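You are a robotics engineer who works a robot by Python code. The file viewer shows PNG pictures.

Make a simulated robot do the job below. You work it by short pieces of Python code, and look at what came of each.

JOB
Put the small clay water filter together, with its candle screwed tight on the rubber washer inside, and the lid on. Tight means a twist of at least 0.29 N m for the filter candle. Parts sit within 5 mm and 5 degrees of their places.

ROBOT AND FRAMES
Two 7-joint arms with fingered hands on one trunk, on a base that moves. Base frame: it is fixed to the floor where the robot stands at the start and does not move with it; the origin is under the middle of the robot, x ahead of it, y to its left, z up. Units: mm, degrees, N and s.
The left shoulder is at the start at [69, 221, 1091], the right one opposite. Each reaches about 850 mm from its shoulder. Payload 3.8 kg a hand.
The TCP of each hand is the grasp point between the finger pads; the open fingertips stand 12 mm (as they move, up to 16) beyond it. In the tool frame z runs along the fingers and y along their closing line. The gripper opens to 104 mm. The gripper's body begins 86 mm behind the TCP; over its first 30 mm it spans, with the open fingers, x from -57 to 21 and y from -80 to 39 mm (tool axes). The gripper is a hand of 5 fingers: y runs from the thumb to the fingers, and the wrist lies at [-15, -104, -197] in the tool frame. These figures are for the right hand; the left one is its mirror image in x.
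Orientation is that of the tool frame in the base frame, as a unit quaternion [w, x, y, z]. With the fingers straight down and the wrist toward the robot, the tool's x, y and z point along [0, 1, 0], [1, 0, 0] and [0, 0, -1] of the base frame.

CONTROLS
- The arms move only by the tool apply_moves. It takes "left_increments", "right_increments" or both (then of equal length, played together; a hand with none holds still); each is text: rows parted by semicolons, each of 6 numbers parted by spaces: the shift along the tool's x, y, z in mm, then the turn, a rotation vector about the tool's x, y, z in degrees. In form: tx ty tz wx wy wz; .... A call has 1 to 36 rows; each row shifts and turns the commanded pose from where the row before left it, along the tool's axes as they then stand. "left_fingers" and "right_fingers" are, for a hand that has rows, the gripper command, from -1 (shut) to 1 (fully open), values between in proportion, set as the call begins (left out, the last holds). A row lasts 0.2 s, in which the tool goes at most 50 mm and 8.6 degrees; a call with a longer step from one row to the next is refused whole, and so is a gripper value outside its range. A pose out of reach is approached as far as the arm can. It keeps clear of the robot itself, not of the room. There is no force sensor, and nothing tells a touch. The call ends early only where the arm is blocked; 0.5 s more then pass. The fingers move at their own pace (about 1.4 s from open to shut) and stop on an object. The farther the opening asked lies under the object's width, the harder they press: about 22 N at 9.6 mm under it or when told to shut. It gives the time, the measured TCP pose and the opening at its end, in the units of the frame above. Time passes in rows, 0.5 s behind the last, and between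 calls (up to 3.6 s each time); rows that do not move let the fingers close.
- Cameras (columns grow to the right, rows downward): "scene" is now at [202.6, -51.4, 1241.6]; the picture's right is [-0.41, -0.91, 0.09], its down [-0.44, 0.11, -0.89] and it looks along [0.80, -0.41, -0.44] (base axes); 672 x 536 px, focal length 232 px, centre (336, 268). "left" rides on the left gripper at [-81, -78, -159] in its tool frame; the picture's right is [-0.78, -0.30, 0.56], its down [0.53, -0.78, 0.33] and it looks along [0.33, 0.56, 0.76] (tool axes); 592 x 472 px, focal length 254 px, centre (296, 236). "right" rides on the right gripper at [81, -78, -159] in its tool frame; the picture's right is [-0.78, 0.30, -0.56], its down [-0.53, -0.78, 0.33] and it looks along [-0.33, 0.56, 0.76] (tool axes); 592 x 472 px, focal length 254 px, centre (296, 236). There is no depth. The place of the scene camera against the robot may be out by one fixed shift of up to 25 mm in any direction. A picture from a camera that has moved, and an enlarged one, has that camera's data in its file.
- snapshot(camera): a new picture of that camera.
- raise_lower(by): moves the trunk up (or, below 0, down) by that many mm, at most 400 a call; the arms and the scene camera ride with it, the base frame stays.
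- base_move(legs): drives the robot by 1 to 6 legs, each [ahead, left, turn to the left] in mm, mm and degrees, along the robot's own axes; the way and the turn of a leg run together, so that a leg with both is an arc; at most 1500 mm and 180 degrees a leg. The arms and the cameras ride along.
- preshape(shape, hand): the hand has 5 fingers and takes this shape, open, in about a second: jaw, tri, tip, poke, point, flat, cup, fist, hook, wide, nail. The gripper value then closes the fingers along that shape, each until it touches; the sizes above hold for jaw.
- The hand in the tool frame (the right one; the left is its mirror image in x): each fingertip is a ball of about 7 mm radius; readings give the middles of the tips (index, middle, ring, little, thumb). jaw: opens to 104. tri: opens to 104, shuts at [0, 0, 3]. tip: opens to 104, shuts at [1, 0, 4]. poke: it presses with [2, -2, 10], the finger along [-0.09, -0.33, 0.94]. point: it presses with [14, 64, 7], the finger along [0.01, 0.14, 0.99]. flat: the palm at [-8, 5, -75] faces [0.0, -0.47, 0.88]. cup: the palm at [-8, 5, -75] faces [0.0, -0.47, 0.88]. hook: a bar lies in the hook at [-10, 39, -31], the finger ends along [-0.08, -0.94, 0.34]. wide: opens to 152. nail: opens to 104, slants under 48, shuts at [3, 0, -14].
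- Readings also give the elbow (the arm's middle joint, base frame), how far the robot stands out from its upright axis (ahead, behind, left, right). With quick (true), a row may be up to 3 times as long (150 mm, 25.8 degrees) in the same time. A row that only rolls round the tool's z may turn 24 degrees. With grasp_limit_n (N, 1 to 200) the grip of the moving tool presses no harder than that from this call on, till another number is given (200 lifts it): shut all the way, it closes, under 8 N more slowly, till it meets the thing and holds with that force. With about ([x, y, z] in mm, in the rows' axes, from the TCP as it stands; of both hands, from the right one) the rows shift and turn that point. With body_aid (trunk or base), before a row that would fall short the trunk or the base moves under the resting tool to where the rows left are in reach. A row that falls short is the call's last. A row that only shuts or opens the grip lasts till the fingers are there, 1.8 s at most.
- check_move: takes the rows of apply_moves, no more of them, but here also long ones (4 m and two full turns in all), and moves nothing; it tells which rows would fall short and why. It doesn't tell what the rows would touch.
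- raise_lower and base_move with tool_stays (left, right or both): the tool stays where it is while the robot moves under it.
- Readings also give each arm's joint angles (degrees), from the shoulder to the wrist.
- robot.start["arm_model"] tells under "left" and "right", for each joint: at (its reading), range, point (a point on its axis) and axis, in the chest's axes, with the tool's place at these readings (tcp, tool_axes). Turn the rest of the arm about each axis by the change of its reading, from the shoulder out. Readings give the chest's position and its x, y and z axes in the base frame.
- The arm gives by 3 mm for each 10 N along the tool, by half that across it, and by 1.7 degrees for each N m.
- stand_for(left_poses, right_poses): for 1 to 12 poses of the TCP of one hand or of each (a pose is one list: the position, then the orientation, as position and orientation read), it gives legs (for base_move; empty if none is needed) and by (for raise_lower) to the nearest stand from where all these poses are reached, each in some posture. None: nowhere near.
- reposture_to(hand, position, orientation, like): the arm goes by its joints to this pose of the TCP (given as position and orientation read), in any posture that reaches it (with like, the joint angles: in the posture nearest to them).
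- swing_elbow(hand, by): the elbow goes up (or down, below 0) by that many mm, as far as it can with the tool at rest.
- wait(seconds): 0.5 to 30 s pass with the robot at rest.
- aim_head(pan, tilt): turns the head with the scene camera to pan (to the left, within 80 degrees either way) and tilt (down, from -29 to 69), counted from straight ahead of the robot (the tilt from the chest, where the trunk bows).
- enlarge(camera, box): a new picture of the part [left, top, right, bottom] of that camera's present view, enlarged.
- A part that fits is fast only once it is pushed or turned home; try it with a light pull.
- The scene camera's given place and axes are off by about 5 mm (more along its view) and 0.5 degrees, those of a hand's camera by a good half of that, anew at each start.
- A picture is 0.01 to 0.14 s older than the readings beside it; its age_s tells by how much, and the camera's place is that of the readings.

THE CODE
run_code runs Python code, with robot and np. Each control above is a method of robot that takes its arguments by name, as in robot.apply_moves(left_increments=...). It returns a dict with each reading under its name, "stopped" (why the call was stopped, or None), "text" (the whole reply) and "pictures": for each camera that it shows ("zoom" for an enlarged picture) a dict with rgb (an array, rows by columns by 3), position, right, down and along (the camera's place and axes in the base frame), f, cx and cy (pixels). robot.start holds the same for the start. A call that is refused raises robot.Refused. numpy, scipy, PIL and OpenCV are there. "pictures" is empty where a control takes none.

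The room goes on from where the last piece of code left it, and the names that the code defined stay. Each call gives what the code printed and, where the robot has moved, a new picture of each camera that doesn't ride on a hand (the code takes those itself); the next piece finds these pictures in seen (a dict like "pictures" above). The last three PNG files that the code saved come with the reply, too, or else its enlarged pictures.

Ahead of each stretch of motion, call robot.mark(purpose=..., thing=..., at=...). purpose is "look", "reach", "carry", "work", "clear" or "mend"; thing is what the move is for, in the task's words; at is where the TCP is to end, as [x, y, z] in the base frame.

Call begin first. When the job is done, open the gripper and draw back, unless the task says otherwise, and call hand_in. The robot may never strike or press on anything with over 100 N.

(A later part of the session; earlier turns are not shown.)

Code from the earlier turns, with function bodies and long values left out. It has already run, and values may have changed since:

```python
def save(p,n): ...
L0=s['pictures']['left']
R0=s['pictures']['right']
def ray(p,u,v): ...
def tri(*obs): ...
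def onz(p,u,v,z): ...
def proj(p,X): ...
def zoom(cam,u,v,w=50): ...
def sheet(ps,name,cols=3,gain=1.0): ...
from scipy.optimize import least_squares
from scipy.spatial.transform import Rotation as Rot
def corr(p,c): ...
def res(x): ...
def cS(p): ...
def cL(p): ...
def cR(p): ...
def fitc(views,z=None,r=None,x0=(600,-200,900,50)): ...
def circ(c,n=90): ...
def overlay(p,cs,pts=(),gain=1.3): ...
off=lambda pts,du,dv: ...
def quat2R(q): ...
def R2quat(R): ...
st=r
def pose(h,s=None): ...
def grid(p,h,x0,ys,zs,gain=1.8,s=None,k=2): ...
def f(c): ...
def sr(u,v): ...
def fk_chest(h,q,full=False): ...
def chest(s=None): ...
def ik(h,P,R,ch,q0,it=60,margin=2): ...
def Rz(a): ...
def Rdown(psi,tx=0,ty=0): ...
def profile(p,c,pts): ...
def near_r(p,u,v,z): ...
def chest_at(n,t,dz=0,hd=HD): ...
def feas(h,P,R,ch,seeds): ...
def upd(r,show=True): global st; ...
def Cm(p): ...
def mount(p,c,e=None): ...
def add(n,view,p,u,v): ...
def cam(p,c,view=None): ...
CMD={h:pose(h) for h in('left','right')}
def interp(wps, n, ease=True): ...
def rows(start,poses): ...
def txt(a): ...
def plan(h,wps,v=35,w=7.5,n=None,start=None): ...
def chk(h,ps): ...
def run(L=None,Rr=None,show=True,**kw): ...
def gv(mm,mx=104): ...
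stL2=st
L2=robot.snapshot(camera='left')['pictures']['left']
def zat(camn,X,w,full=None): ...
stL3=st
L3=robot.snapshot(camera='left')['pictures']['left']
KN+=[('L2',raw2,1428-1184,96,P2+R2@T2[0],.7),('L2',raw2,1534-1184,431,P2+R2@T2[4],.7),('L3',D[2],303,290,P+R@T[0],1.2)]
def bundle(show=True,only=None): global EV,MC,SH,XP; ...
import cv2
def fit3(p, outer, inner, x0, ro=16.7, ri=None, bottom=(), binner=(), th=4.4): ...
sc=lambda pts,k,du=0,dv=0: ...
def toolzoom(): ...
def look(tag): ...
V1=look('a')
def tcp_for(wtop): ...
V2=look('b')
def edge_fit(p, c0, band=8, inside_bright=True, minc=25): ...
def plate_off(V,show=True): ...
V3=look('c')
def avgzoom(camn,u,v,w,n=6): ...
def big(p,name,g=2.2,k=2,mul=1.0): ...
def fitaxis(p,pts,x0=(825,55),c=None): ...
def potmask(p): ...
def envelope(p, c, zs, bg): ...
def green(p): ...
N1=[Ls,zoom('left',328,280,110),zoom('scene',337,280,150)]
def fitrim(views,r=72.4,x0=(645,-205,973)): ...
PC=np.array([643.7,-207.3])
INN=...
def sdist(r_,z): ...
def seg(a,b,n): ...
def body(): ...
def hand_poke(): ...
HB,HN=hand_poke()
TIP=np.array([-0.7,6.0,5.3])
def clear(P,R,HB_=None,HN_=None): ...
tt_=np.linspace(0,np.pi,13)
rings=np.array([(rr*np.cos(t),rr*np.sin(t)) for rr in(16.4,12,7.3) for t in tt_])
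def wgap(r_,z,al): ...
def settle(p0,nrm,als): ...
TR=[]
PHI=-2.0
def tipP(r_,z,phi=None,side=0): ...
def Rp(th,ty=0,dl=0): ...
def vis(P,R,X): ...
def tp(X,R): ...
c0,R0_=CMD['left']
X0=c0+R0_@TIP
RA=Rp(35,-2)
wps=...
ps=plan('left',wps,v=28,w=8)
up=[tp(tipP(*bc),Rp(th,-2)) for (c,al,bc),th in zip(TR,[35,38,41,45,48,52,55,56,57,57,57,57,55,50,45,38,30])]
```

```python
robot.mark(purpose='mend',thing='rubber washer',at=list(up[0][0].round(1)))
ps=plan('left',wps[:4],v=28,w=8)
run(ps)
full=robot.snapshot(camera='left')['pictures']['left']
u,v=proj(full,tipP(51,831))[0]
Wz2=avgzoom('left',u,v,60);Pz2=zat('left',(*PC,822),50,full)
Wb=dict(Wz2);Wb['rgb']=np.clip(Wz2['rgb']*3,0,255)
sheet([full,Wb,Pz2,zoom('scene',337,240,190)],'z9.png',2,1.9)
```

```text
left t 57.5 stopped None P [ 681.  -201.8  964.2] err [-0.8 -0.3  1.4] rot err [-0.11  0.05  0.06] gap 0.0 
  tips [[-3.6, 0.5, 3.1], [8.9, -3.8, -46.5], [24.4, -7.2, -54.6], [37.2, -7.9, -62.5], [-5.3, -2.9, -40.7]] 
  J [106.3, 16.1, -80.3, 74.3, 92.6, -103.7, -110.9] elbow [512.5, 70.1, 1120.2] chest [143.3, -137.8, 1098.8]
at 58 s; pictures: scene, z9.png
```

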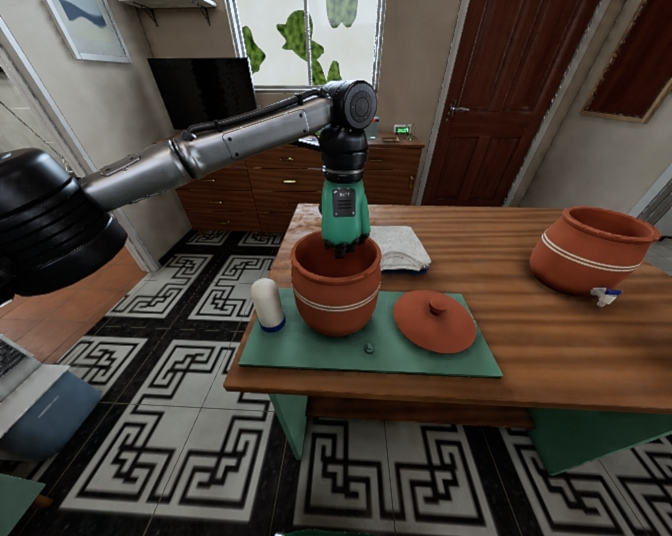

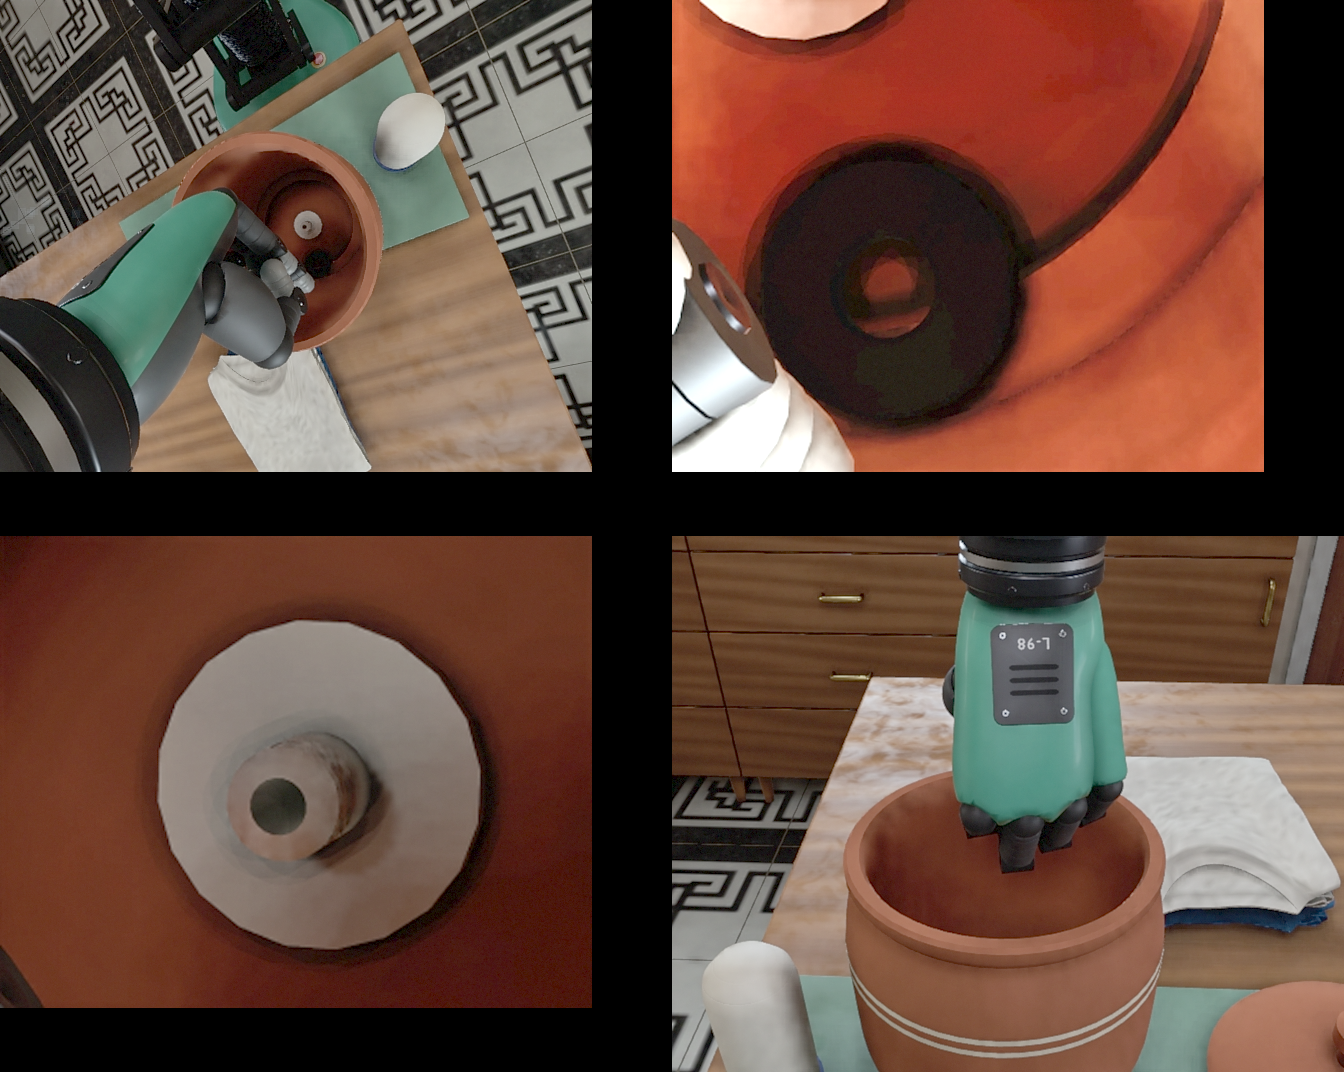

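```python
P,R=pose('left')
q=cam(Pz2,'L');pl=fitc([(q,off([(158,785),(200,668),(300,620),(395,640),(465,715),(481,790),(445,895),(350,947),(255,935),(180,865)],0,536))],z=822.3,x0=(644,-207,822,18));print(pl)
qw=cam(Wz2,'L')
for zz in(829,831,833):
    X=onz(qw,886-672,288,zz);d=X[:2]-pl[0][:2];print(zz,X.round(1),np.linalg.norm(d).round(1),np.degrees(np.arctan2(d[1],d[0])).round(1))
Lp2=zoom('left',285,305,150);big(Lp2,'z10.png',1.8,2)
big(Wz2,'z11.png',2.2,2,4.0)
```

```text
(array([ 645. , -205.3,  822.3,   18. ]), np.float64(0.17))
829 [ 692.9 -222.3  829. ] 50.8 -19.5
831 [ 692.6 -221.6  831. ] 50.3 -18.9
833 [ 692.4 -221.   833. ] 49.9 -18.3
at 58 s; pictures: z10.png, z11.png
```

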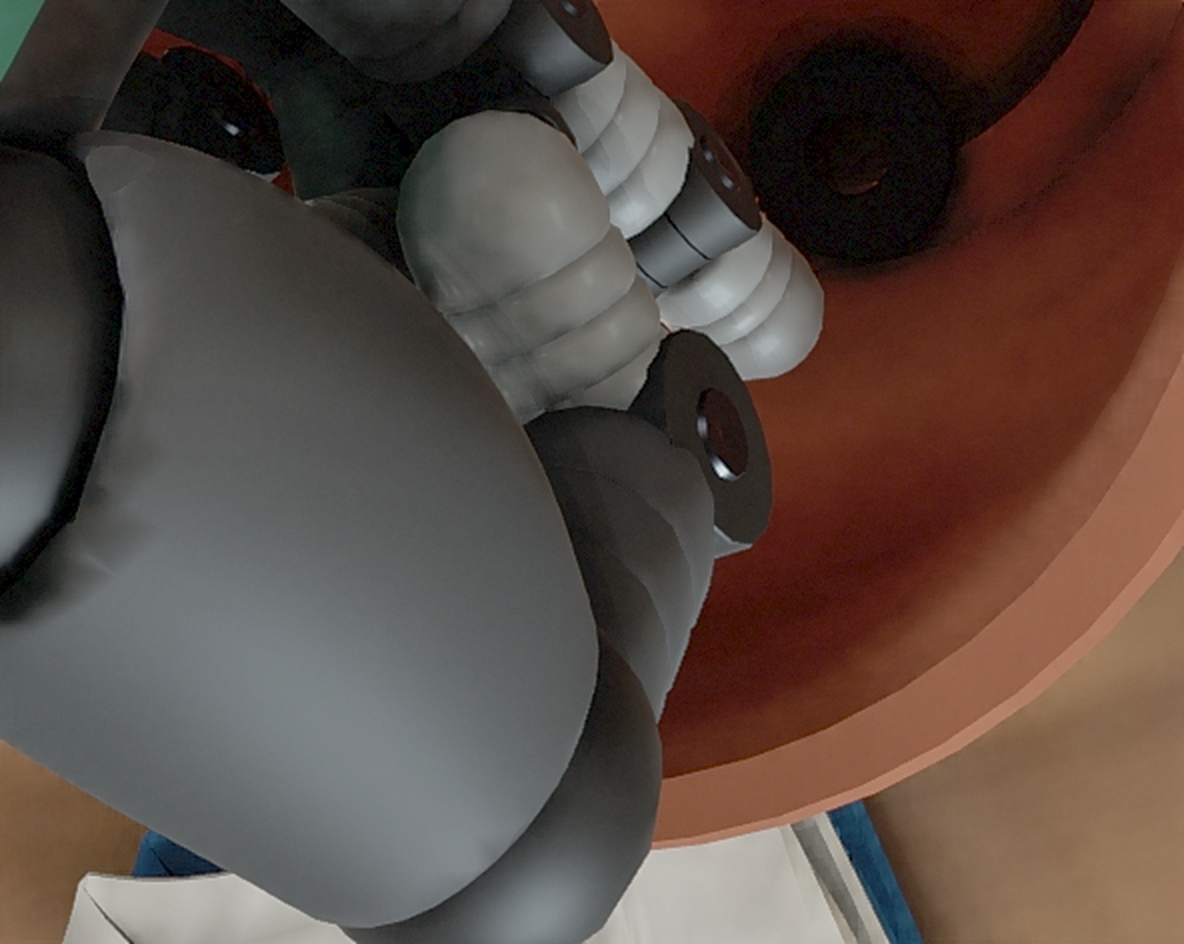

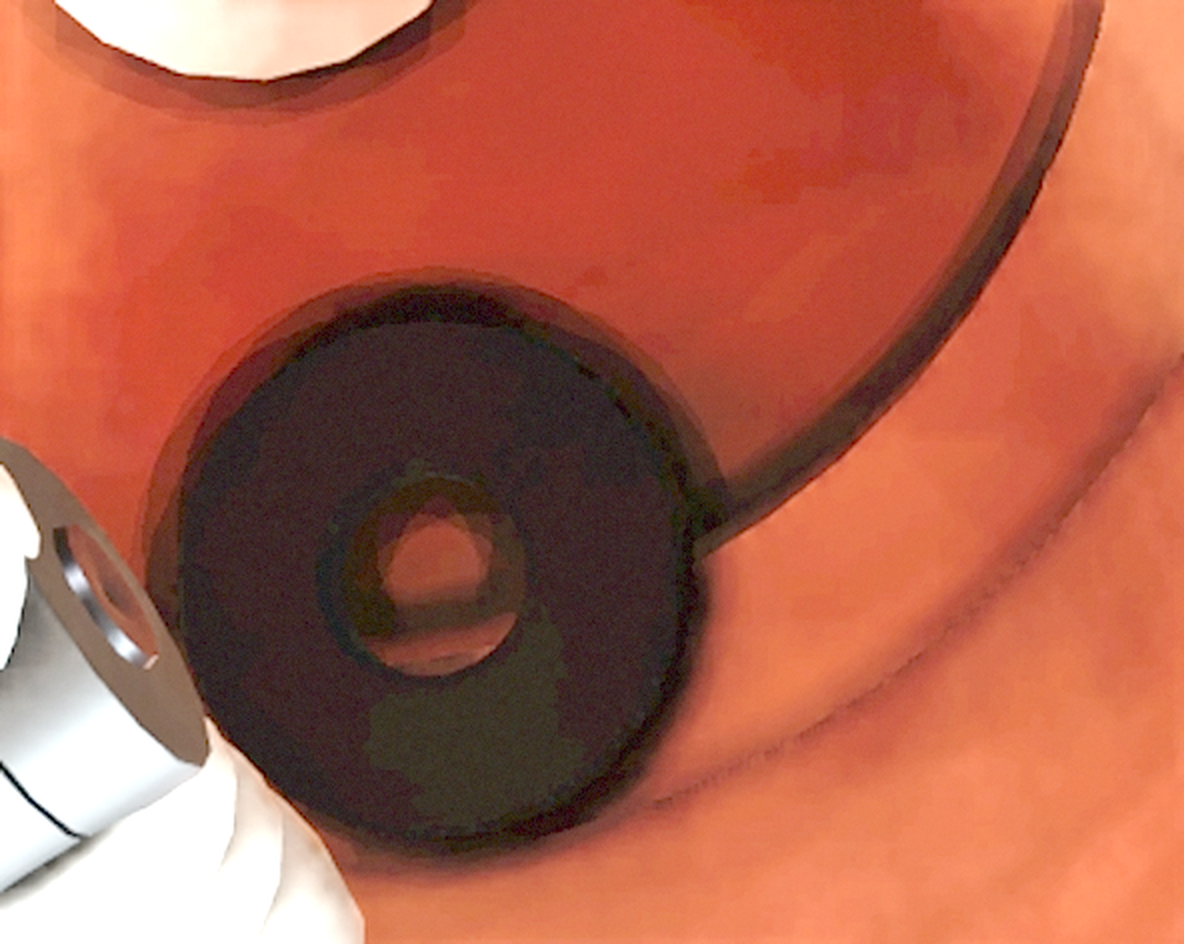

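```python
K=[zoom('left',467,215,40),zoom('left',397,53,40),zoom('left',306,226,30),zoom('left',375,240,50),zoom('left',265,142,50),zoom('left',345,325,50)]
sheet(K,'z12.png',3,1.5)
```

```text
at 58 s; pictures: z12.png
```

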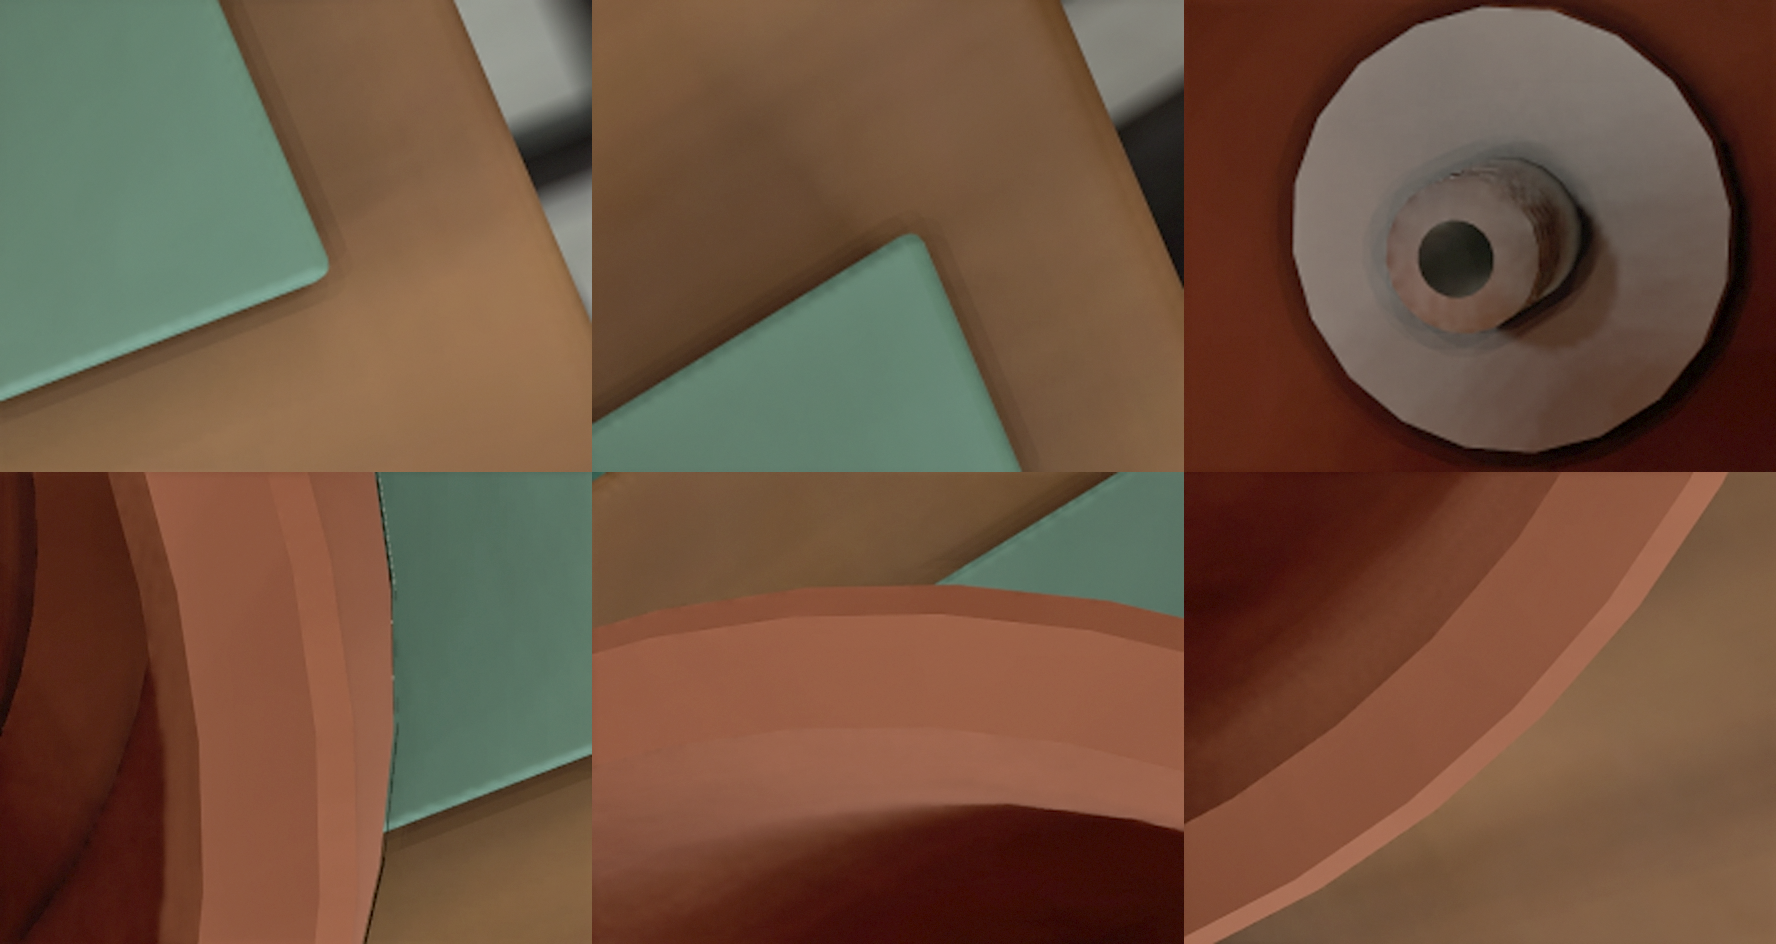

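```python
add('mFL','L20',K[0],331,275);add('mNL','L20',K[1],917-592,230)
add('stub2','L20',K[2],1456-1184,259);add('stub2','L19',N1[1],934-672,231)
add('plate2','L20',K[2],1512-1184,229);add('plate2','L19',N1[1],968-672,235.5)
KN.append(('L20',Lp2,768/2,325/2,P+R@[-3.1,0.4,3.3],0.8))
bundle(only=['stub','plate','stub2','plate2','mFL','mNL','peg'])
qa,qb,qc=[cam(p,'L','L20') for p in K[3:]]
print(fitrim([(qa,off([(177,595),(198,740),(203,890)],0,472),72.4),(qb,off([(790,731),(930,728),(1070,741)],592,472),72.4),(qc,off([(1515,540),(1432,638),(1337,725),(1232,800)],1184,472),72.4)]))
q=cam(Wz2,'L','L20');print(onz(q,427/2,570/2,831))
qp=cam(Lp2,'L');
for n,(u,v),x in(('thMCP',(520,800),-12),('thIP',(675,440),-10),('inDIP',(680,210),-4.5),('inTip',(768,325),-3)):
    o,d=ray(qp,u/2,v/2);t=(x-(R.T@(o-P))[0])/(R.T@d)[0];print(n,(R.T@(o+d*t-P)).round(1))
```

```text
S [ 1.18  0.18 -2.1  -0.34  0.28 -0.3 ]
L [-1.44 -0.91  4.26  0.07  0.28 -0.18]
R [-0.07  0.54 -0.65 -0.05 -0.01 -0.08]
sdL [0.52 0.53 1.21 0.09 0.11 0.11] shift [-5.3  6.1 -6.6] max res 3.7 rms 0.49
peg [ 541.  -255.6  822.4] [0.5 0.5 1.3]
mNL [547.  -13.  809.8] [0.7 0.7 1.4]
stub [ 620.5 -200.9  840.9] [0.6 0.4 1.5]
plate [ 620.4 -201.   822. ] [0.6 0.4 1.5]
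mFL [742.2 -50.2 809.8] [0.8 0.5 1.4]
stub2 [ 644.8 -206.6  839.4] [0.5 0.5 2. ]
plate2 [ 644.7 -206.7  819.2] [0.6 0.5 2.1]
(array([ 644.63, -205.74,  973.01,    0.07,   -1.31]), np.float64(0.06))
[ 692.05342588 -222.287805    831.        ]
thMCP [-12. -49. -61.]
thIP [-10.  -21.7 -28.6]
inDIP [-4.5  8.1 -4.3]
inTip [-3.  -0.5  8.5]
at 58 s; pictures: none, as the robot has not moved
```

```python
KN[-1]=('L20',Lp2,750/2,305/2,P+R@[-3.1,0.4,3.3],0.8);bundle(only=['stub2','plate2'])
PC=XP['stub2'][:2].copy();Wh=onz(cam(Wz2,'L','L20'),427/2,570/2,831);d=Wh[:2]-PC;PHI=np.degrees(np.arctan2(d[1],d[0]));print(Wh,np.linalg.norm(d),PHI)
TIP=np.array([-3.0,0.4,3.3])
def hand_poke():
    B_,nm=body()
    for n,l in(('thumb',seg((-12,-30,-95,13),(-12,-39,-75,15),2)+seg((-12,-45,-56,11),(-10,-21,-28,9),3)+[(-5.3,-3,-41,8)]),('index',seg((-14,26,-82,9),(-7,17,-33,8),3)+[(-4.5,7.5,-10,7.3)])):
        for x in l:B_.append(np.array(x,float));nm.append(n)
    return np.array(B_),np.array(nm)
HB,HN=hand_poke()
TH=[36,38,41,45,48,52,55,56,57,57,57,57,55,50,45,38,30]
print([clear(*tp(tipP(*bc),Rp(th,-2))) for (c,al,bc),th in zip(TR,TH)])
RA=Rp(36,-2);ERR=np.array([-0.3,-0.3,0.8])
wps=[tp(tipP(38,915,side=10),RA),tp(tipP(40,875,side=8),RA),tp(tipP(44,850,side=2),RA),tp(tipP(47,839)-ERR,RA)]
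ps=plan('left',wps,v=16,w=4);print([float(clear(*p)[0]) for p in ps])
```

```text
S [ 1.26  0.16 -2.13 -0.33  0.28 -0.3 ]
L [-1.05 -0.58  4.27  0.09  0.24 -0.18]
R [-0.22  0.71 -0.71 -0.05 -0.01 -0.08]
sdL [0.52 0.53 1.21 0.09 0.11 0.11] shift [-5.5  6.3 -6.8] max res 1.9 rms 0.4
stub2 [ 644.9 -206.6  838.9] [0.5 0.5 2. ]
plate2 [ 644.8 -206.7  818.8] [0.6 0.5 2.1]
[ 692.12733245 -222.13214578  831.        ] 49.70890045520057 -18.202841875227215
[(np.float64(1.2), 'curl'), (np.float64(2.0), 'curl'), (np.float64(2.9), 'curl'), (np.float64(4.6), 'curl'), (np.float64(7.0), 'curl'), (np.float64(10.5), 'curl'), (np.float64(10.9), 'lMCP'), (np.float64(10.8), 'lMCP'), (np.float64(6.9), 'lMCP'), (np.float64(4.9), 'lMCP'), (np.float64(3.4), 'lMCP'), (np.float64(5.4), 'lMCP'), (np.float64(8.8), 'lMCP'), (np.float64(15.7), 'curl'), (np.float64(16.5), 'index'), (np.float64(15.6), 'index'), (np.float64(10.5), 'index')]
[27.5, 25.5, 21.5, 16.6, 12.5, 9.2, 9.3, 12.9, 13.7, 11.2, 8.6, 4.7]
at 58 s; pictures: none, as the robot has not moved
```

```python
for (c,al,bc) in TR[:14]:
    X=tipP(*bc);res_=[]
    for th in range(27,60,2):
        for ty in(-4,-2,0,2):
            for dl in(-8,0,8):
                R=Rp(th,ty,dl);P=X-R@TIP;cl=clear(P,R);vv=vis(P,R,X)
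                if vv>2:res_.append((float(cl[0]),th,ty,dl,cl[1],float(vv)))
    res_.sort(reverse=True);print(bc.round(0),res_[:2],[x for x in res_ if x[3]==0][0])
```

```text
[ 49. 833.] [(6.4, 33, 2, 8, 'curl', 4.5), (5.7, 35, 0, 8, 'heel', 11.2)] (3.2, 31, -2, 0, 'heel', 5.8)
[ 52. 835.] [(6.8, 35, 2, 8, 'heel', 6.0), (6.4, 37, 2, 8, 'curl', 7.6)] (4.7, 33, 0, 0, 'curl', 2.5)
[ 56. 837.] [(7.8, 39, 2, 8, 'curl', 8.9), (6.9, 41, 2, 8, 'curl', 9.9)] (5.2, 37, -2, 0, 'curl', 9.6)
[ 59. 842.] [(8.1, 43, 2, 8, 'lMCP', 12.1), (8.1, 41, 2, 8, 'heel', 11.1)] (7.0, 41, -2, 0, 'curl', 13.1)
[ 62. 846.] [(9.3, 43, 0, 0, 'thumb', 10.1), (8.8, 45, -2, 0, 'curl', 15.7)] (9.3, 43, 0, 0, 'thumb', 10.1)
[ 65. 852.] [(11.0, 51, -2, 0, 'curl', 17.5), (10.6, 49, 0, 0, 'thumb', 13.0)] (11.0, 51, -2, 0, 'curl', 17.5)
[ 67. 863.] [(13.8, 57, 2, 0, 'thumb', 10.1), (13.1, 57, 0, 0, 'lMCP', 14.2)] (13.8, 57, 2, 0, 'thumb', 10.1)
[ 67. 880.] [(14.6, 59, 2, 0, 'thumb', 17.4), (14.5, 59, -4, -8, 'thumb', 17.3)] (14.6, 59, 2, 0, 'thumb', 17.4)
[ 67. 905.] [(11.5, 59, 2, 0, 'thumb', 17.6), (11.4, 59, -4, -8, 'thumb', 17.3)] (11.5, 59, 2, 0, 'thumb', 17.6)
[ 67. 920.] [(8.0, 59, 2, 0, 'thumb', 15.9), (7.8, 59, -4, -8, 'thumb', 15.5)] (8.0, 59, 2, 0, 'thumb', 15.9)
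[ 66. 931.] [(9.3, 59, -4, -8, 'lMCP', 13.6), (8.9, 59, -2, -8, 'thumb', 13.3)] (8.4, 57, 2, 0, 'thumb', 13.4)
[ 64. 940.] [(12.7, 59, 0, -8, 'thumb', 12.6), (12.5, 59, -2, -8, 'lMCP', 13.0)] (11.6, 55, 2, 0, 'lMCP', 12.5)
[ 61. 950.] [(15.5, 59, 0, -8, 'index', 15.7), (15.4, 53, 2, 0, 'index', 15.4)] (15.4, 53, 2, 0, 'index', 15.4)
[ 60. 960.] [(16.5, 55, 0, 0, 'index', 20.9), (16.5, 53, 0, 0, 'index', 20.4)] (16.5, 55, 0, 0, 'index', 20.9)
at 58 s; pictures: none, as the robot has not moved
```

```python
TH=[34,36,39,42,45,50,55,56,57,57,57,56,54,50,45,38,30];DL=[8,8,8,6,3,0]+[0]*11;TY=[1,1.5,1.5,1,0.5,0.5]+[1.5]*11
RS=[Rp(a,b,c) for a,b,c in zip(TH,TY,DL)]
print([float(clear(*tp(tipP(*t[2]),R_))[0]) for t,R_ in zip(TR,RS)])
RA=RS[0]
wps=[tp(tipP(36,915,side=7),RA),tp(tipP(38,875,side=6),RA),tp(tipP(43,850,side=1),RA),tp(tipP(46.8,838.5)-ERR,RA)]
ps=plan('left',wps,v=16,w=4);print([float(clear(*p)[0]) for p in ps])
run(ps)
def tiplook(w=90,mul=2.0,n=3):
    full=robot.snapshot(camera='left')['pictures']['left'];z=avgzoom('left',308,280,w,n);zb=dict(z);zb['rgb']=np.clip(z['rgb']*mul,0,255);return full,z,zb
full,T1,T1b=tiplook()
P,R=pose('left');print('tip',P+R@TIP,'want',tipP(46.8,838.5))
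sheet([full,overlay(cam(T1b,'L'),[],[P+R@TIP,Wh],1.0)],'z13.png',2,2.0)
```

```text
[6.4, 7.0, 7.5, 8.8, 9.6, 10.8, 12.7, 12.9, 10.0, 6.8, 7.9, 10.4, 14.0, 16.5, 16.4, 15.5, 10.4]
[25.8, 21.1, 14.0, 8.5, 4.4, 7.8, 10.4, 8.4, 8.0, 7.0]
left t 60.0 stopped None P [ 687.2 -223.9  842.7] err [-0.4 -0.4  2. ] rot err [-0.3  -0.06 -0.01] gap 0.0 
  tips [[-3.6, 0.5, 3.1], [8.9, -3.8, -46.5], [24.4, -7.2, -54.6], [37.2, -7.9, -62.5], [-5.3, -2.9, -40.7]] 
  J [96.0, 15.3, -86.4, 73.1, 86.8, -91.0, -122.2] elbow [516.0, 64.6, 1064.8] chest [142.7, -139.4, 1100.9]
tip [ 689.24311259 -221.29378118  839.68614626] want [ 689.36400339 -221.22345753  838.5       ]
at 60 s; pictures: scene, z13.png
```

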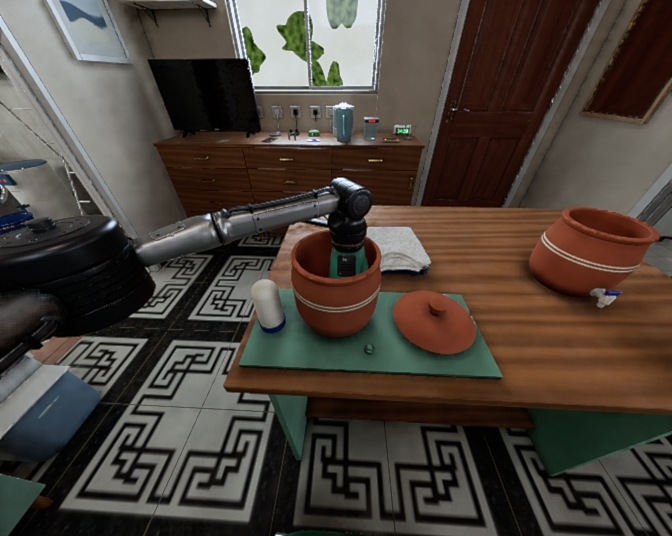

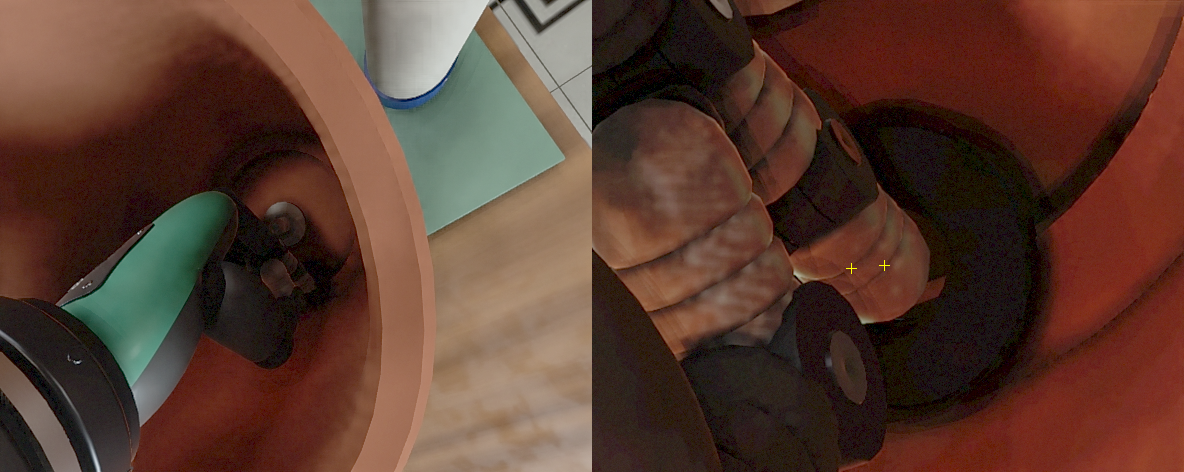

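```python
TIP=np.array([-4.0,0.4,3.3]);ERR=np.array([-0.3,-0.3,1.5])
def stage(i,dr=0):
    c,al,bc=TR[i];n=np.array([-np.sin(np.radians(al)),np.cos(np.radians(al))]);b=bc-n*dr
    return tp(tipP(*b)-ERR,RS[i])
ps=plan('left',[stage(0,.5)],n=3)
ps+=plan('left',[stage(i,.5) for i in range(1,7)],v=5,w=3,start=ps[-1]);print(len(ps))
run(ps)
full,T2,T2b=tiplook()
P,R=pose('left');X=P+R@TIP;print('tip r,z',np.linalg.norm(X[:2]-PC),X[2])
sheet([full,overlay(cam(T2b,'L'),[],[X],1.0)],'z14.png',2,2.0)
```

```text
13
left t 63.0 stopped None P [ 707.1 -229.7  863.7] err [1.9 0.5 0.4] rot err [ 0.05  0.25 -0.29] gap 0.0 
  tips [[-3.0, -0.7, 3.7], [8.9, -3.8, -46.5], [24.4, -7.2, -54.6], [37.2, -7.9, -62.5], [-5.3, -2.9, -40.7]] 
  J [97.0, 23.8, -89.0, 91.5, 70.5, -79.5, -119.4] elbow [511.5, 109.6, 1071.7] chest [142.3, -139.3, 1100.6]
tip r,z 68.87859078953326 861.4068938133906
at 63 s; pictures: scene, z14.png
```

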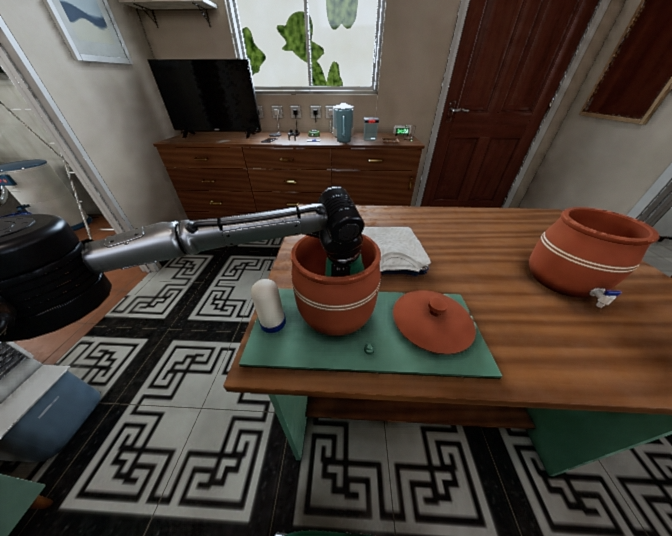

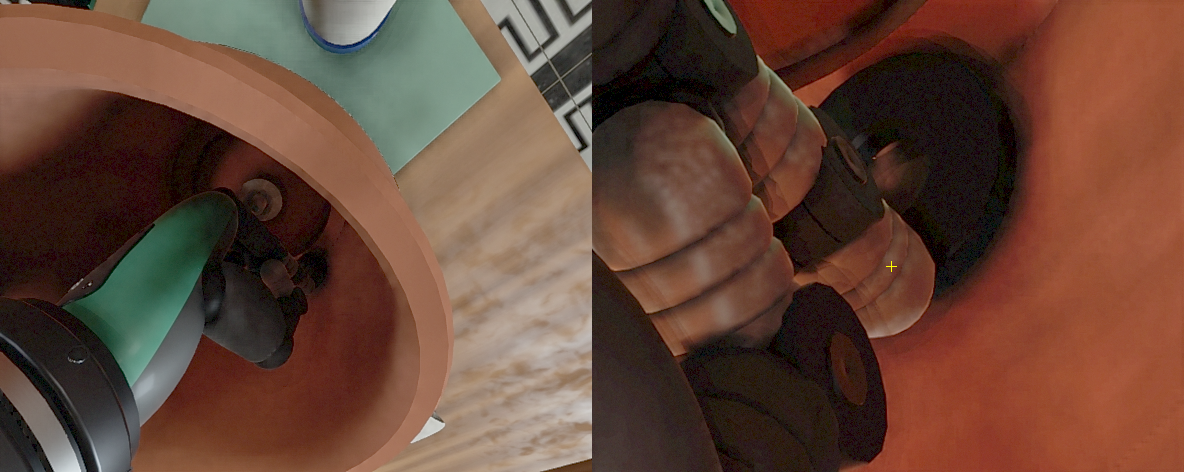

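```python
T3=avgzoom('left',312,268,60,8);big(T3,'z15.png',2.2,2,5.0)
full=robot.snapshot(camera='left')['pictures']['left']
T4=avgzoom('left',290,240,160,4)
T4b=dict(T4);T4b['rgb']=np.clip(T4['rgb']*2.5,0,255)
big(overlay(cam(T4b,'L'),[(*PC,822.3,18),(*PC,826.2,57),(*PC,833.5,68.2)],[],1.0),'z16.png',2.0,2)
q=cam(T2,'L');o,d=ray(q,897-592,175)
for z in range(834,856,3):
    X=o+d*(z-o[2])/d[2];v=X[:2]-PC;print(z,np.linalg.norm(v).round(1),np.degrees(np.arctan2(v[1],v[0])).round(1))
```

```text
834 73.5 -20.5
837 72.0 -19.4
840 70.4 -18.3
843 68.9 -17.2
846 67.4 -16.0
849 65.9 -14.7
852 64.5 -13.4
855 63.1 -12.1
at 63 s; pictures: z15.png, z16.png
```

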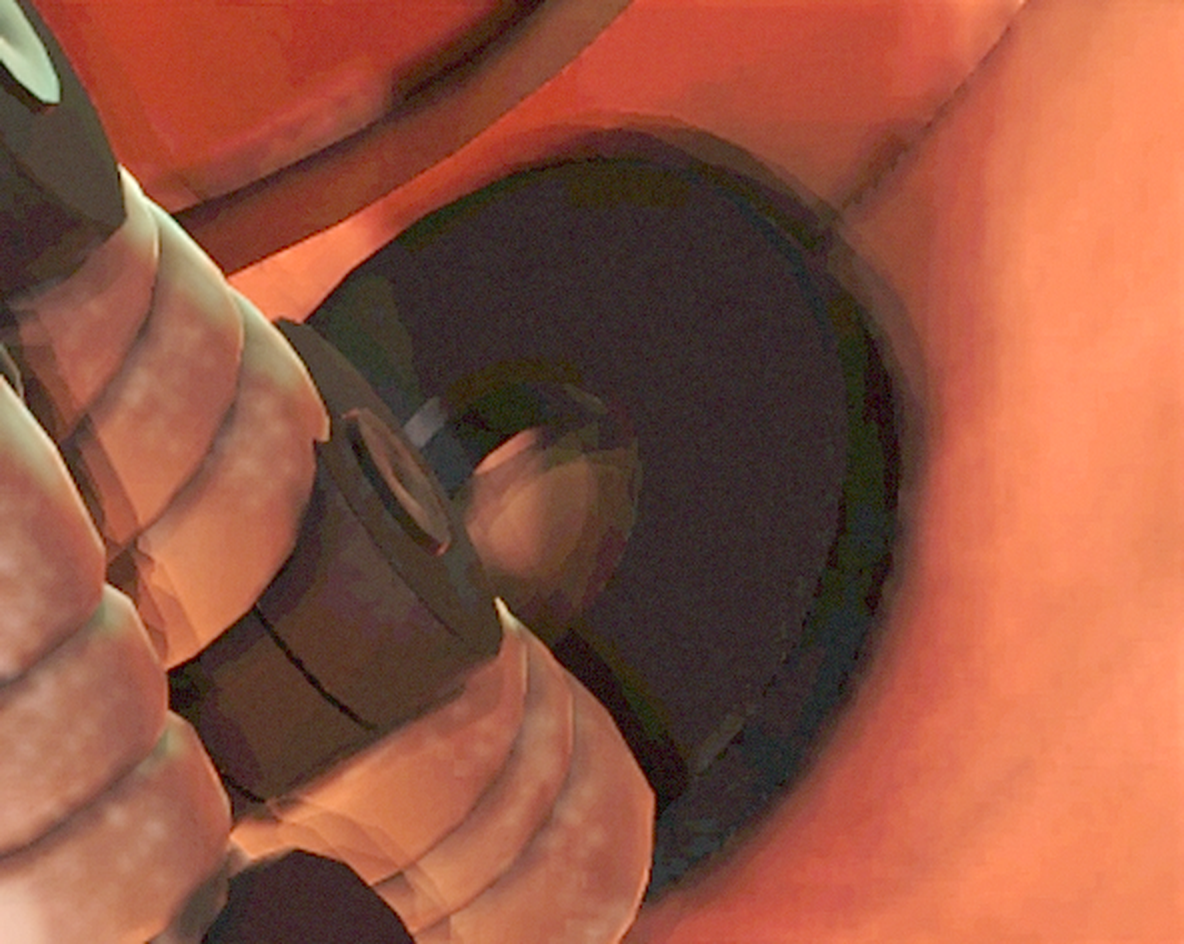

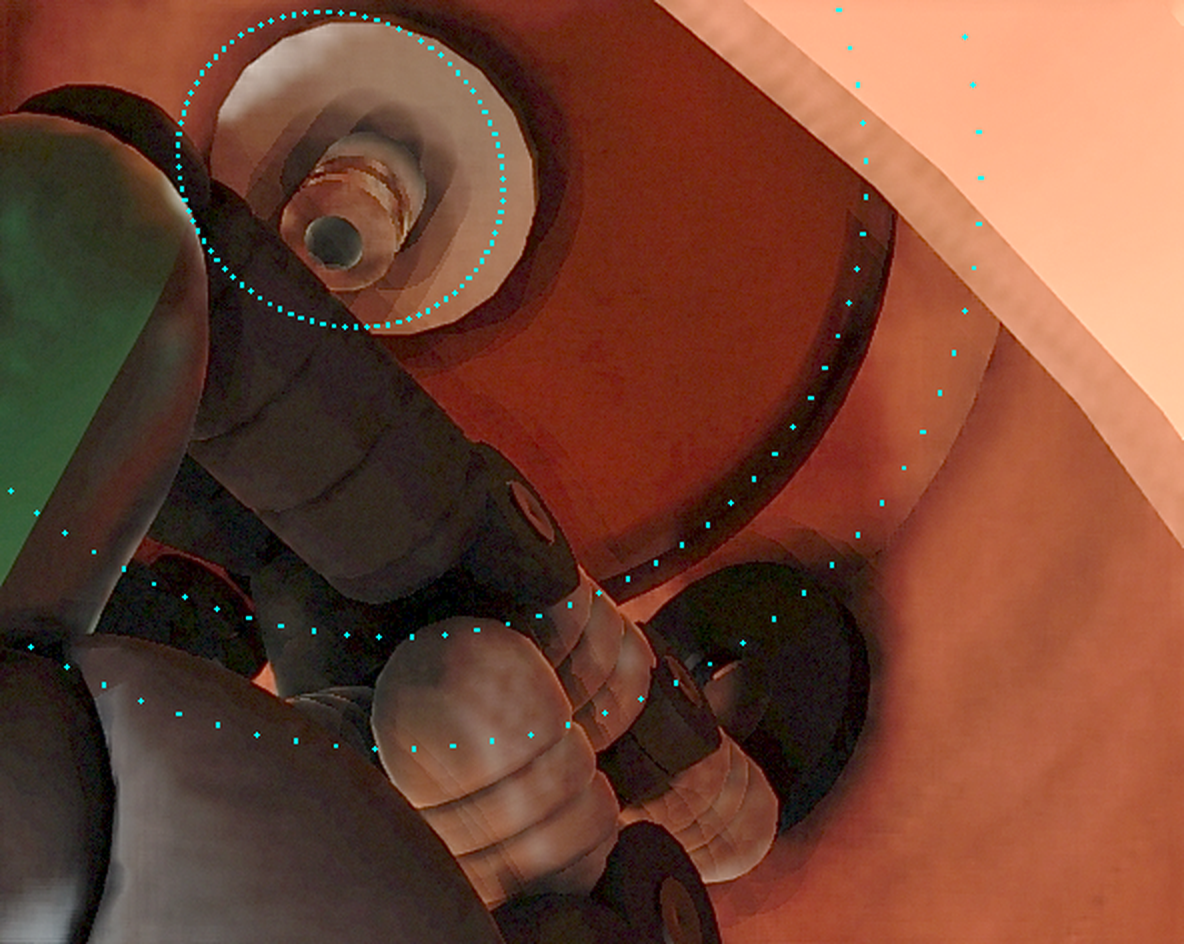

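```python
q4=cam(T4,'L')
pl=fitc([(q4,sc([(215,140),(245,62),(335,22),(430,35),(505,95),(538,175),(525,255),(470,315),(400,335)],2))],z=822.0,x0=(648,-205,822,18));print('plate',pl,'stub',onz(q4,334/2,242/2,840.9),'old',PC)
q3=cam(T3,'L')
ow=[(310,315),(370,250),(440,203),(530,168),(620,157),(700,178),(770,228),(825,305),(848,400),(843,510),(815,600),(770,700),(700,772)]
iw=[(410,430),(445,395),(520,375),(590,390),(632,440),(638,510),(610,585),(570,632)]
bw=[(850,265),(890,350),(903,450),(893,570),(855,680),(795,785),(720,860)]
def fit3b(p,outer,inner,bottom,x0,az,al0,ro=16.6,ri=7.3,th=4.0):
    def nrm(x):
        a=np.radians(x[3]);al=np.radians(x[4]);return np.array([-np.sin(al)*np.cos(a),-np.sin(al)*np.sin(a),np.cos(al)])
    def f(x):
        n=nrm(x);out=[]
        for pts,rad,dz in((outer,ro,0),(inner,ri,0),(bottom,16.9,-th)):
            c=x[:3]+n*dz
            for u,v in pts:
                o,d=ray(p,u,v);X=o+d*((c-o)@n)/(d@n);out.append(np.linalg.norm(X-c)-rad)
        return np.array(out)
    s=least_squares(f,np.r_[x0,az,al0]);return s.x.round(1),np.abs(s.fun).max().round(2),nrm(s.x)
fw=fit3b(q3,sc(ow,2),sc(iw,2),sc(bw,2),tipP(68,843),-18,55);print(fw)
v=fw[0][:2]-pl[0][:2];print('r',np.linalg.norm(v),'az',np.degrees(np.arctan2(v[1],v[0])))
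X=P+R@TIP;v=X[:2]-pl[0][:2];print('tip r',np.linalg.norm(v),np.degrees(np.arctan2(v[1],v[0])),X)
print('step',fitaxis(q4,sc([(895,230),(875,330),(820,440),(740,525),(625,600)],2),c=pl[0][:2]),'slope top',fitaxis(q4,sc([(1000,330),(975,410),(935,485),(895,535)],2),c=pl[0][:2]))
for pts in([(895,230),(875,330),(820,440),(740,525),(625,600)],[(1000,330),(975,410),(935,485),(895,535)]):
    for z in(826,830,834,838):print(z,[float(np.linalg.norm(onz(q4,u/2,v/2,z)[:2]-pl[0][:2]).round(1)) for u,v in pts])
```

```text
plate (array([ 648.5, -205.5,  822. ,   18.1]), np.float64(0.48)) stub [ 648.32763411 -205.18720277  840.9       ] old [ 644.90603645 -206.6039782 ]
(array([ 706.3, -223.4,  851.4,  -20.2,   68.2]), np.float64(0.5), array([-0.87137764,  0.32056947,  0.37139767]))
r 60.50826389841304 az -17.207156155085443
tip r 65.80007950618595 -18.886590377485213 [ 710.75747845 -226.79922159  861.40689381]
step (array([825.5,  56.8]), np.float64(0.24)) slope top (array([831.,  69.]), np.float64(0.19))
826 [56.7, 56.8, 56.8, 56.4, 56.6]
830 [56.4, 56.3, 55.8, 54.9, 54.7]
834 [56.2, 55.7, 54.8, 53.6, 52.8]
838 [56.0, 55.3, 53.9, 52.3, 51.0]
826 [69.8, 70.5, 70.8, 70.6]
830 [69.0, 69.4, 69.5, 69.2]
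834 [68.3, 68.5, 68.3, 67.8]
838 [67.6, 67.5, 67.1, 66.4]
at 63 s; pictures: none, as the robot has not moved
```

```python
PC=np.array([648.4,-205.35])
def ringpts(c,n,rad,k=72):
    e1=np.cross(n,[0,0,1]);e1/=np.linalg.norm(e1);e2=np.cross(n,e1);t=np.linspace(0,2*np.pi,k,endpoint=False)[:,None]
    return c+rad*(np.cos(t)*e1+np.sin(t)*e2)
def nrm2(az,al):
    a=np.radians(az);al=np.radians(al);return np.array([-np.sin(al)*np.cos(a),-np.sin(al)*np.sin(a),np.cos(al)])
def f(x):
    n=nrm2(x[3],x[4]);out=[]
    for pts,rad,dz in((sc(ow,2),x[5]-.3,0),(sc(iw,2),x[6],0),(sc(bw,2),x[5],-3.9)):
        c=x[:3]+n*dz
        for u,v in pts:
            o,d=ray(q3,u,v);X=o+d*((c-o)@n)/(d@n);out.append(np.linalg.norm(X-c)-rad)
    Q=ringpts(x[:3]-4.2*n,n,16.7);rr=np.linalg.norm(Q[:,:2]-PC,axis=1);g=(Q[:,2]-(825.5+(rr-57)*5.5/12)).min()
    return np.r_[out,g*3]
s=least_squares(f,[712,-225,845,-18,65,17,7.4]);x=s.x;print(x.round(1),np.abs(s.fun).max())
n=nrm2(x[3],x[4]);Q=ringpts(x[:3]-4.2*n,n,16.8,36);rr=np.linalg.norm(Q[:,:2]-PC,axis=1)
print(sorted(zip(Q[:,2].round(0).tolist(),rr.round(1).tolist())))
X=P+R@TIP;Qf=ringpts(x[:3],n,16.8);print('ball to front edge',np.linalg.norm(Qf-X,axis=1).min(),'r of centre',np.linalg.norm(x[:2]-PC))
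v=x[:2]-PC;print('az',np.degrees(np.arctan2(v[1],v[0])))
```

```text
[ 708.7 -227.3  844.6  -20.3   67.2   17.4    7.2] 0.482129672015045
[(827.0, 61.5), (828.0, 61.6), (828.0, 61.7), (828.0, 62.1), (828.0, 62.2), (830.0, 62.9), (830.0, 63.0), (831.0, 63.9), (831.0, 64.0), (833.0, 65.0), (833.0, 65.1), (835.0, 66.3), (835.0, 66.4), (838.0, 67.6), (838.0, 67.7), (840.0, 68.8), (840.0, 68.9), (843.0, 70.0), (843.0, 70.1), (846.0, 71.0), (846.0, 71.1), (848.0, 71.9), (848.0, 72.0), (851.0, 72.7), (851.0, 72.8), (853.0, 73.3), (853.0, 73.4), (855.0, 73.7), (855.0, 73.8), (856.0, 74.1), (856.0, 74.1), (858.0, 74.3), (858.0, 74.4), (858.0, 74.5), (858.0, 74.5), (858.0, 74.5)]
ball to front edge 4.897858993425623 r of centre 64.12513845373932
az -20.015829077910162
at 63 s; pictures: none, as the robot has not moved
```

```python
P0,R0s=pose('left',robot.start);CT=R0s.T@(np.array(L0['position'])-P0);CR=R0s.T@Cm(L0);print(CT,CR.round(3))
P0r,R0r=pose('right',robot.start);CTr=R0r.T@(np.array(R0['position'])-P0r);CRr=R0r.T@Cm(R0);print(CTr)
CT=np.array([-80.9,-78.0,-159.4])
def toolpose(p,h='left'):
    M=Cm(p)@(CR if h=='left' else CRr).T;U,_,Vt=np.linalg.svd(M);M=U@Vt
    return np.array(p['position'])-M@(CT if h=='left' else CT*[-1,1,1]),M
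for nm_,p,s_ in(('L2',L2,stL2),('L3',L3,stL3),('V1',V1['full'],V1['st']),('V2',V2['full'],V2['st']),('V3',V3['full'],V3['st']),('T2',T2,st),('T3',T3,st),('T4',T4,st)):
    Pp,Rp_=toolpose(p);Ps,Rs=pose('left',s_);print(nm_,(Rs.T@(np.array(p['position'])-Ps)).round(1),(Pp-Ps).round(1),np.degrees(Rot.from_matrix(Rp_@Rs.T).as_rotvec()).round(2))
print(T1['position'],T2['position'],T3['position'],CMD['left'][0]+CMD['left'][1]@CT)
```

```text
[ -80.3  -76.2 -159.9] [[-0.776  0.534  0.336]
 [-0.296 -0.778  0.554]
 [ 0.558  0.33   0.762]]
[  82.7         -78.55145464 -159.47842793]
L2 [ -79.7  -78.9 -159.2] [ 0.3  1.1 -0.4] [-0.13  0.13  0.01]
L3 [ -80.5  -79.8 -158.9] [-0.1  1.5 -0.3] [-0.12 -0.08  0.  ]
V1 [ -80.8  -79.1 -159.3] [-0.4  0.9  0.2] [ 0.01 -0.03 -0.03]
V2 [ -80.4  -79.3 -159.2] [-0.6  0.8 -0.1] [-0.13  0.1  -0.11]
V3 [ -80.6  -77.6 -161.3] [ 0.7 -0.6  1.7] [ 0.02 -0.01 -0.11]
T2 [ -80.6  -77.6 -162.3] [-2.1  1.   1.2] [ 0.1  -0.05  0.13]
T3 [ -80.6  -77.6 -162.3] [-2.1  1.   1.2] [ 0.1  -0.05  0.13]
T4 [ -80.6  -77.6 -162.3] [-2.1  1.   1.2] [ 0.1  -0.05  0.13]
[ 679.2 -134.6 1016.7] [ 652.5 -121.9 1019.4] [ 652.5 -121.9 1019.4] [ 651.93763424 -123.11090285 1017.37902098]
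at 63 s; pictures: none, as the robot has not moved
```

```python
Pc,Rc=toolpose(T2)
q=cam(T2,'L')
sil=[(922,245),(933,268),(934,295),(925,317),(905,333),(880,337)]
def fb(x):
    X=Pc+Rc@np.r_[x[:2],3.3];out=[]
    for u,v in sil:
        o,d=ray(q,u-592,v);w=X-o;out.append(np.linalg.norm(w-(w@d)*d)-x[2])
    return np.r_[out,(x[2]-6.9)*1.0]
s=least_squares(fb,[-3,0,6.9]);print(s.x.round(2),s.fun.round(2))
TIP=np.r_[s.x[:2],3.3]
ERR=Pc-CMD['left'][0];print('ERR',ERR,np.degrees(Rot.from_matrix(Rc@CMD['left'][1].T).as_rotvec()))
X=Pc+Rc@TIP;v=X[:2]-PC;print('tip',np.linalg.norm(v),np.degrees(np.arctan2(v[1],v[0])),X[2], np.linalg.norm(Qf-X,axis=1).min())
```

```text
[-2.59 -1.63  6.65] [-0.18 -0.09  0.08  0.2   0.05 -0.31 -0.25]
ERR [-0.25483509  1.48720482  1.54955213] [ 0.15572819  0.19598196 -0.15508451]
tip 64.74356231876135 -19.967164409909497 864.2421051672445 7.220749040715409
at 63 s; pictures: none, as the robot has not moved
```

```python
PHI=-20.0;ERR=np.array([-0.25,1.5,1.2])
def tq(r_,z,th,ty=1.0):return tp(tipP(r_,z)-ERR,Rp(th,ty))
ps=plan('left',[tq(58.5,860,52),tq(56,849,47),tq(58,847.2,47),tq(64.0,844.8,47)],v=5,w=2.5)
ps+=[ps[-1]]
trk=[(65.6,848.5,49),(67.5,853,51),(68.6,858,53),(69.2,864,55),(69.5,872,56),(69.5,885,56)]
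ps+=plan('left',[tq(*t) for t in trk],v=5,w=2.5,start=ps[-1]);print(len(ps),[float(clear(p[0]+ERR,p[1])[0]) for p in ps])
run(ps)
full,T5,T5b=tiplook()
sheet([full,T5b],'z17.png',2,2.0)
```

```text
22 [12.9, 12.6, 10.8, 8.9, 6.4, 3.7, 3.8, 4.9, 4.9, 5.2, 6.0, 7.4, 9.2, 10.5, 10.7, 11.0, 11.3, 11.4, 11.5, 11.5, 11.5, 11.5]
left t 67.6 stopped None P [ 709.6 -231.9  885. ] err [-0.  -0.2  0.7] rot err [ 0.17  0.23 -0.07] gap 0.0 
  tips [[-1.7, -0.1, 2.0], [8.9, -3.8, -46.5], [24.4, -7.2, -54.6], [37.2, -7.9, -62.5], [-5.3, -2.9, -40.7]] 
  J [99.5, 24.0, -88.7, 91.6, 72.1, -80.0, -120.9] elbow [512.5, 107.1, 1083.1] chest [142.1, -138.7, 1099.5]
at 68 s; pictures: scene, z17.png
```

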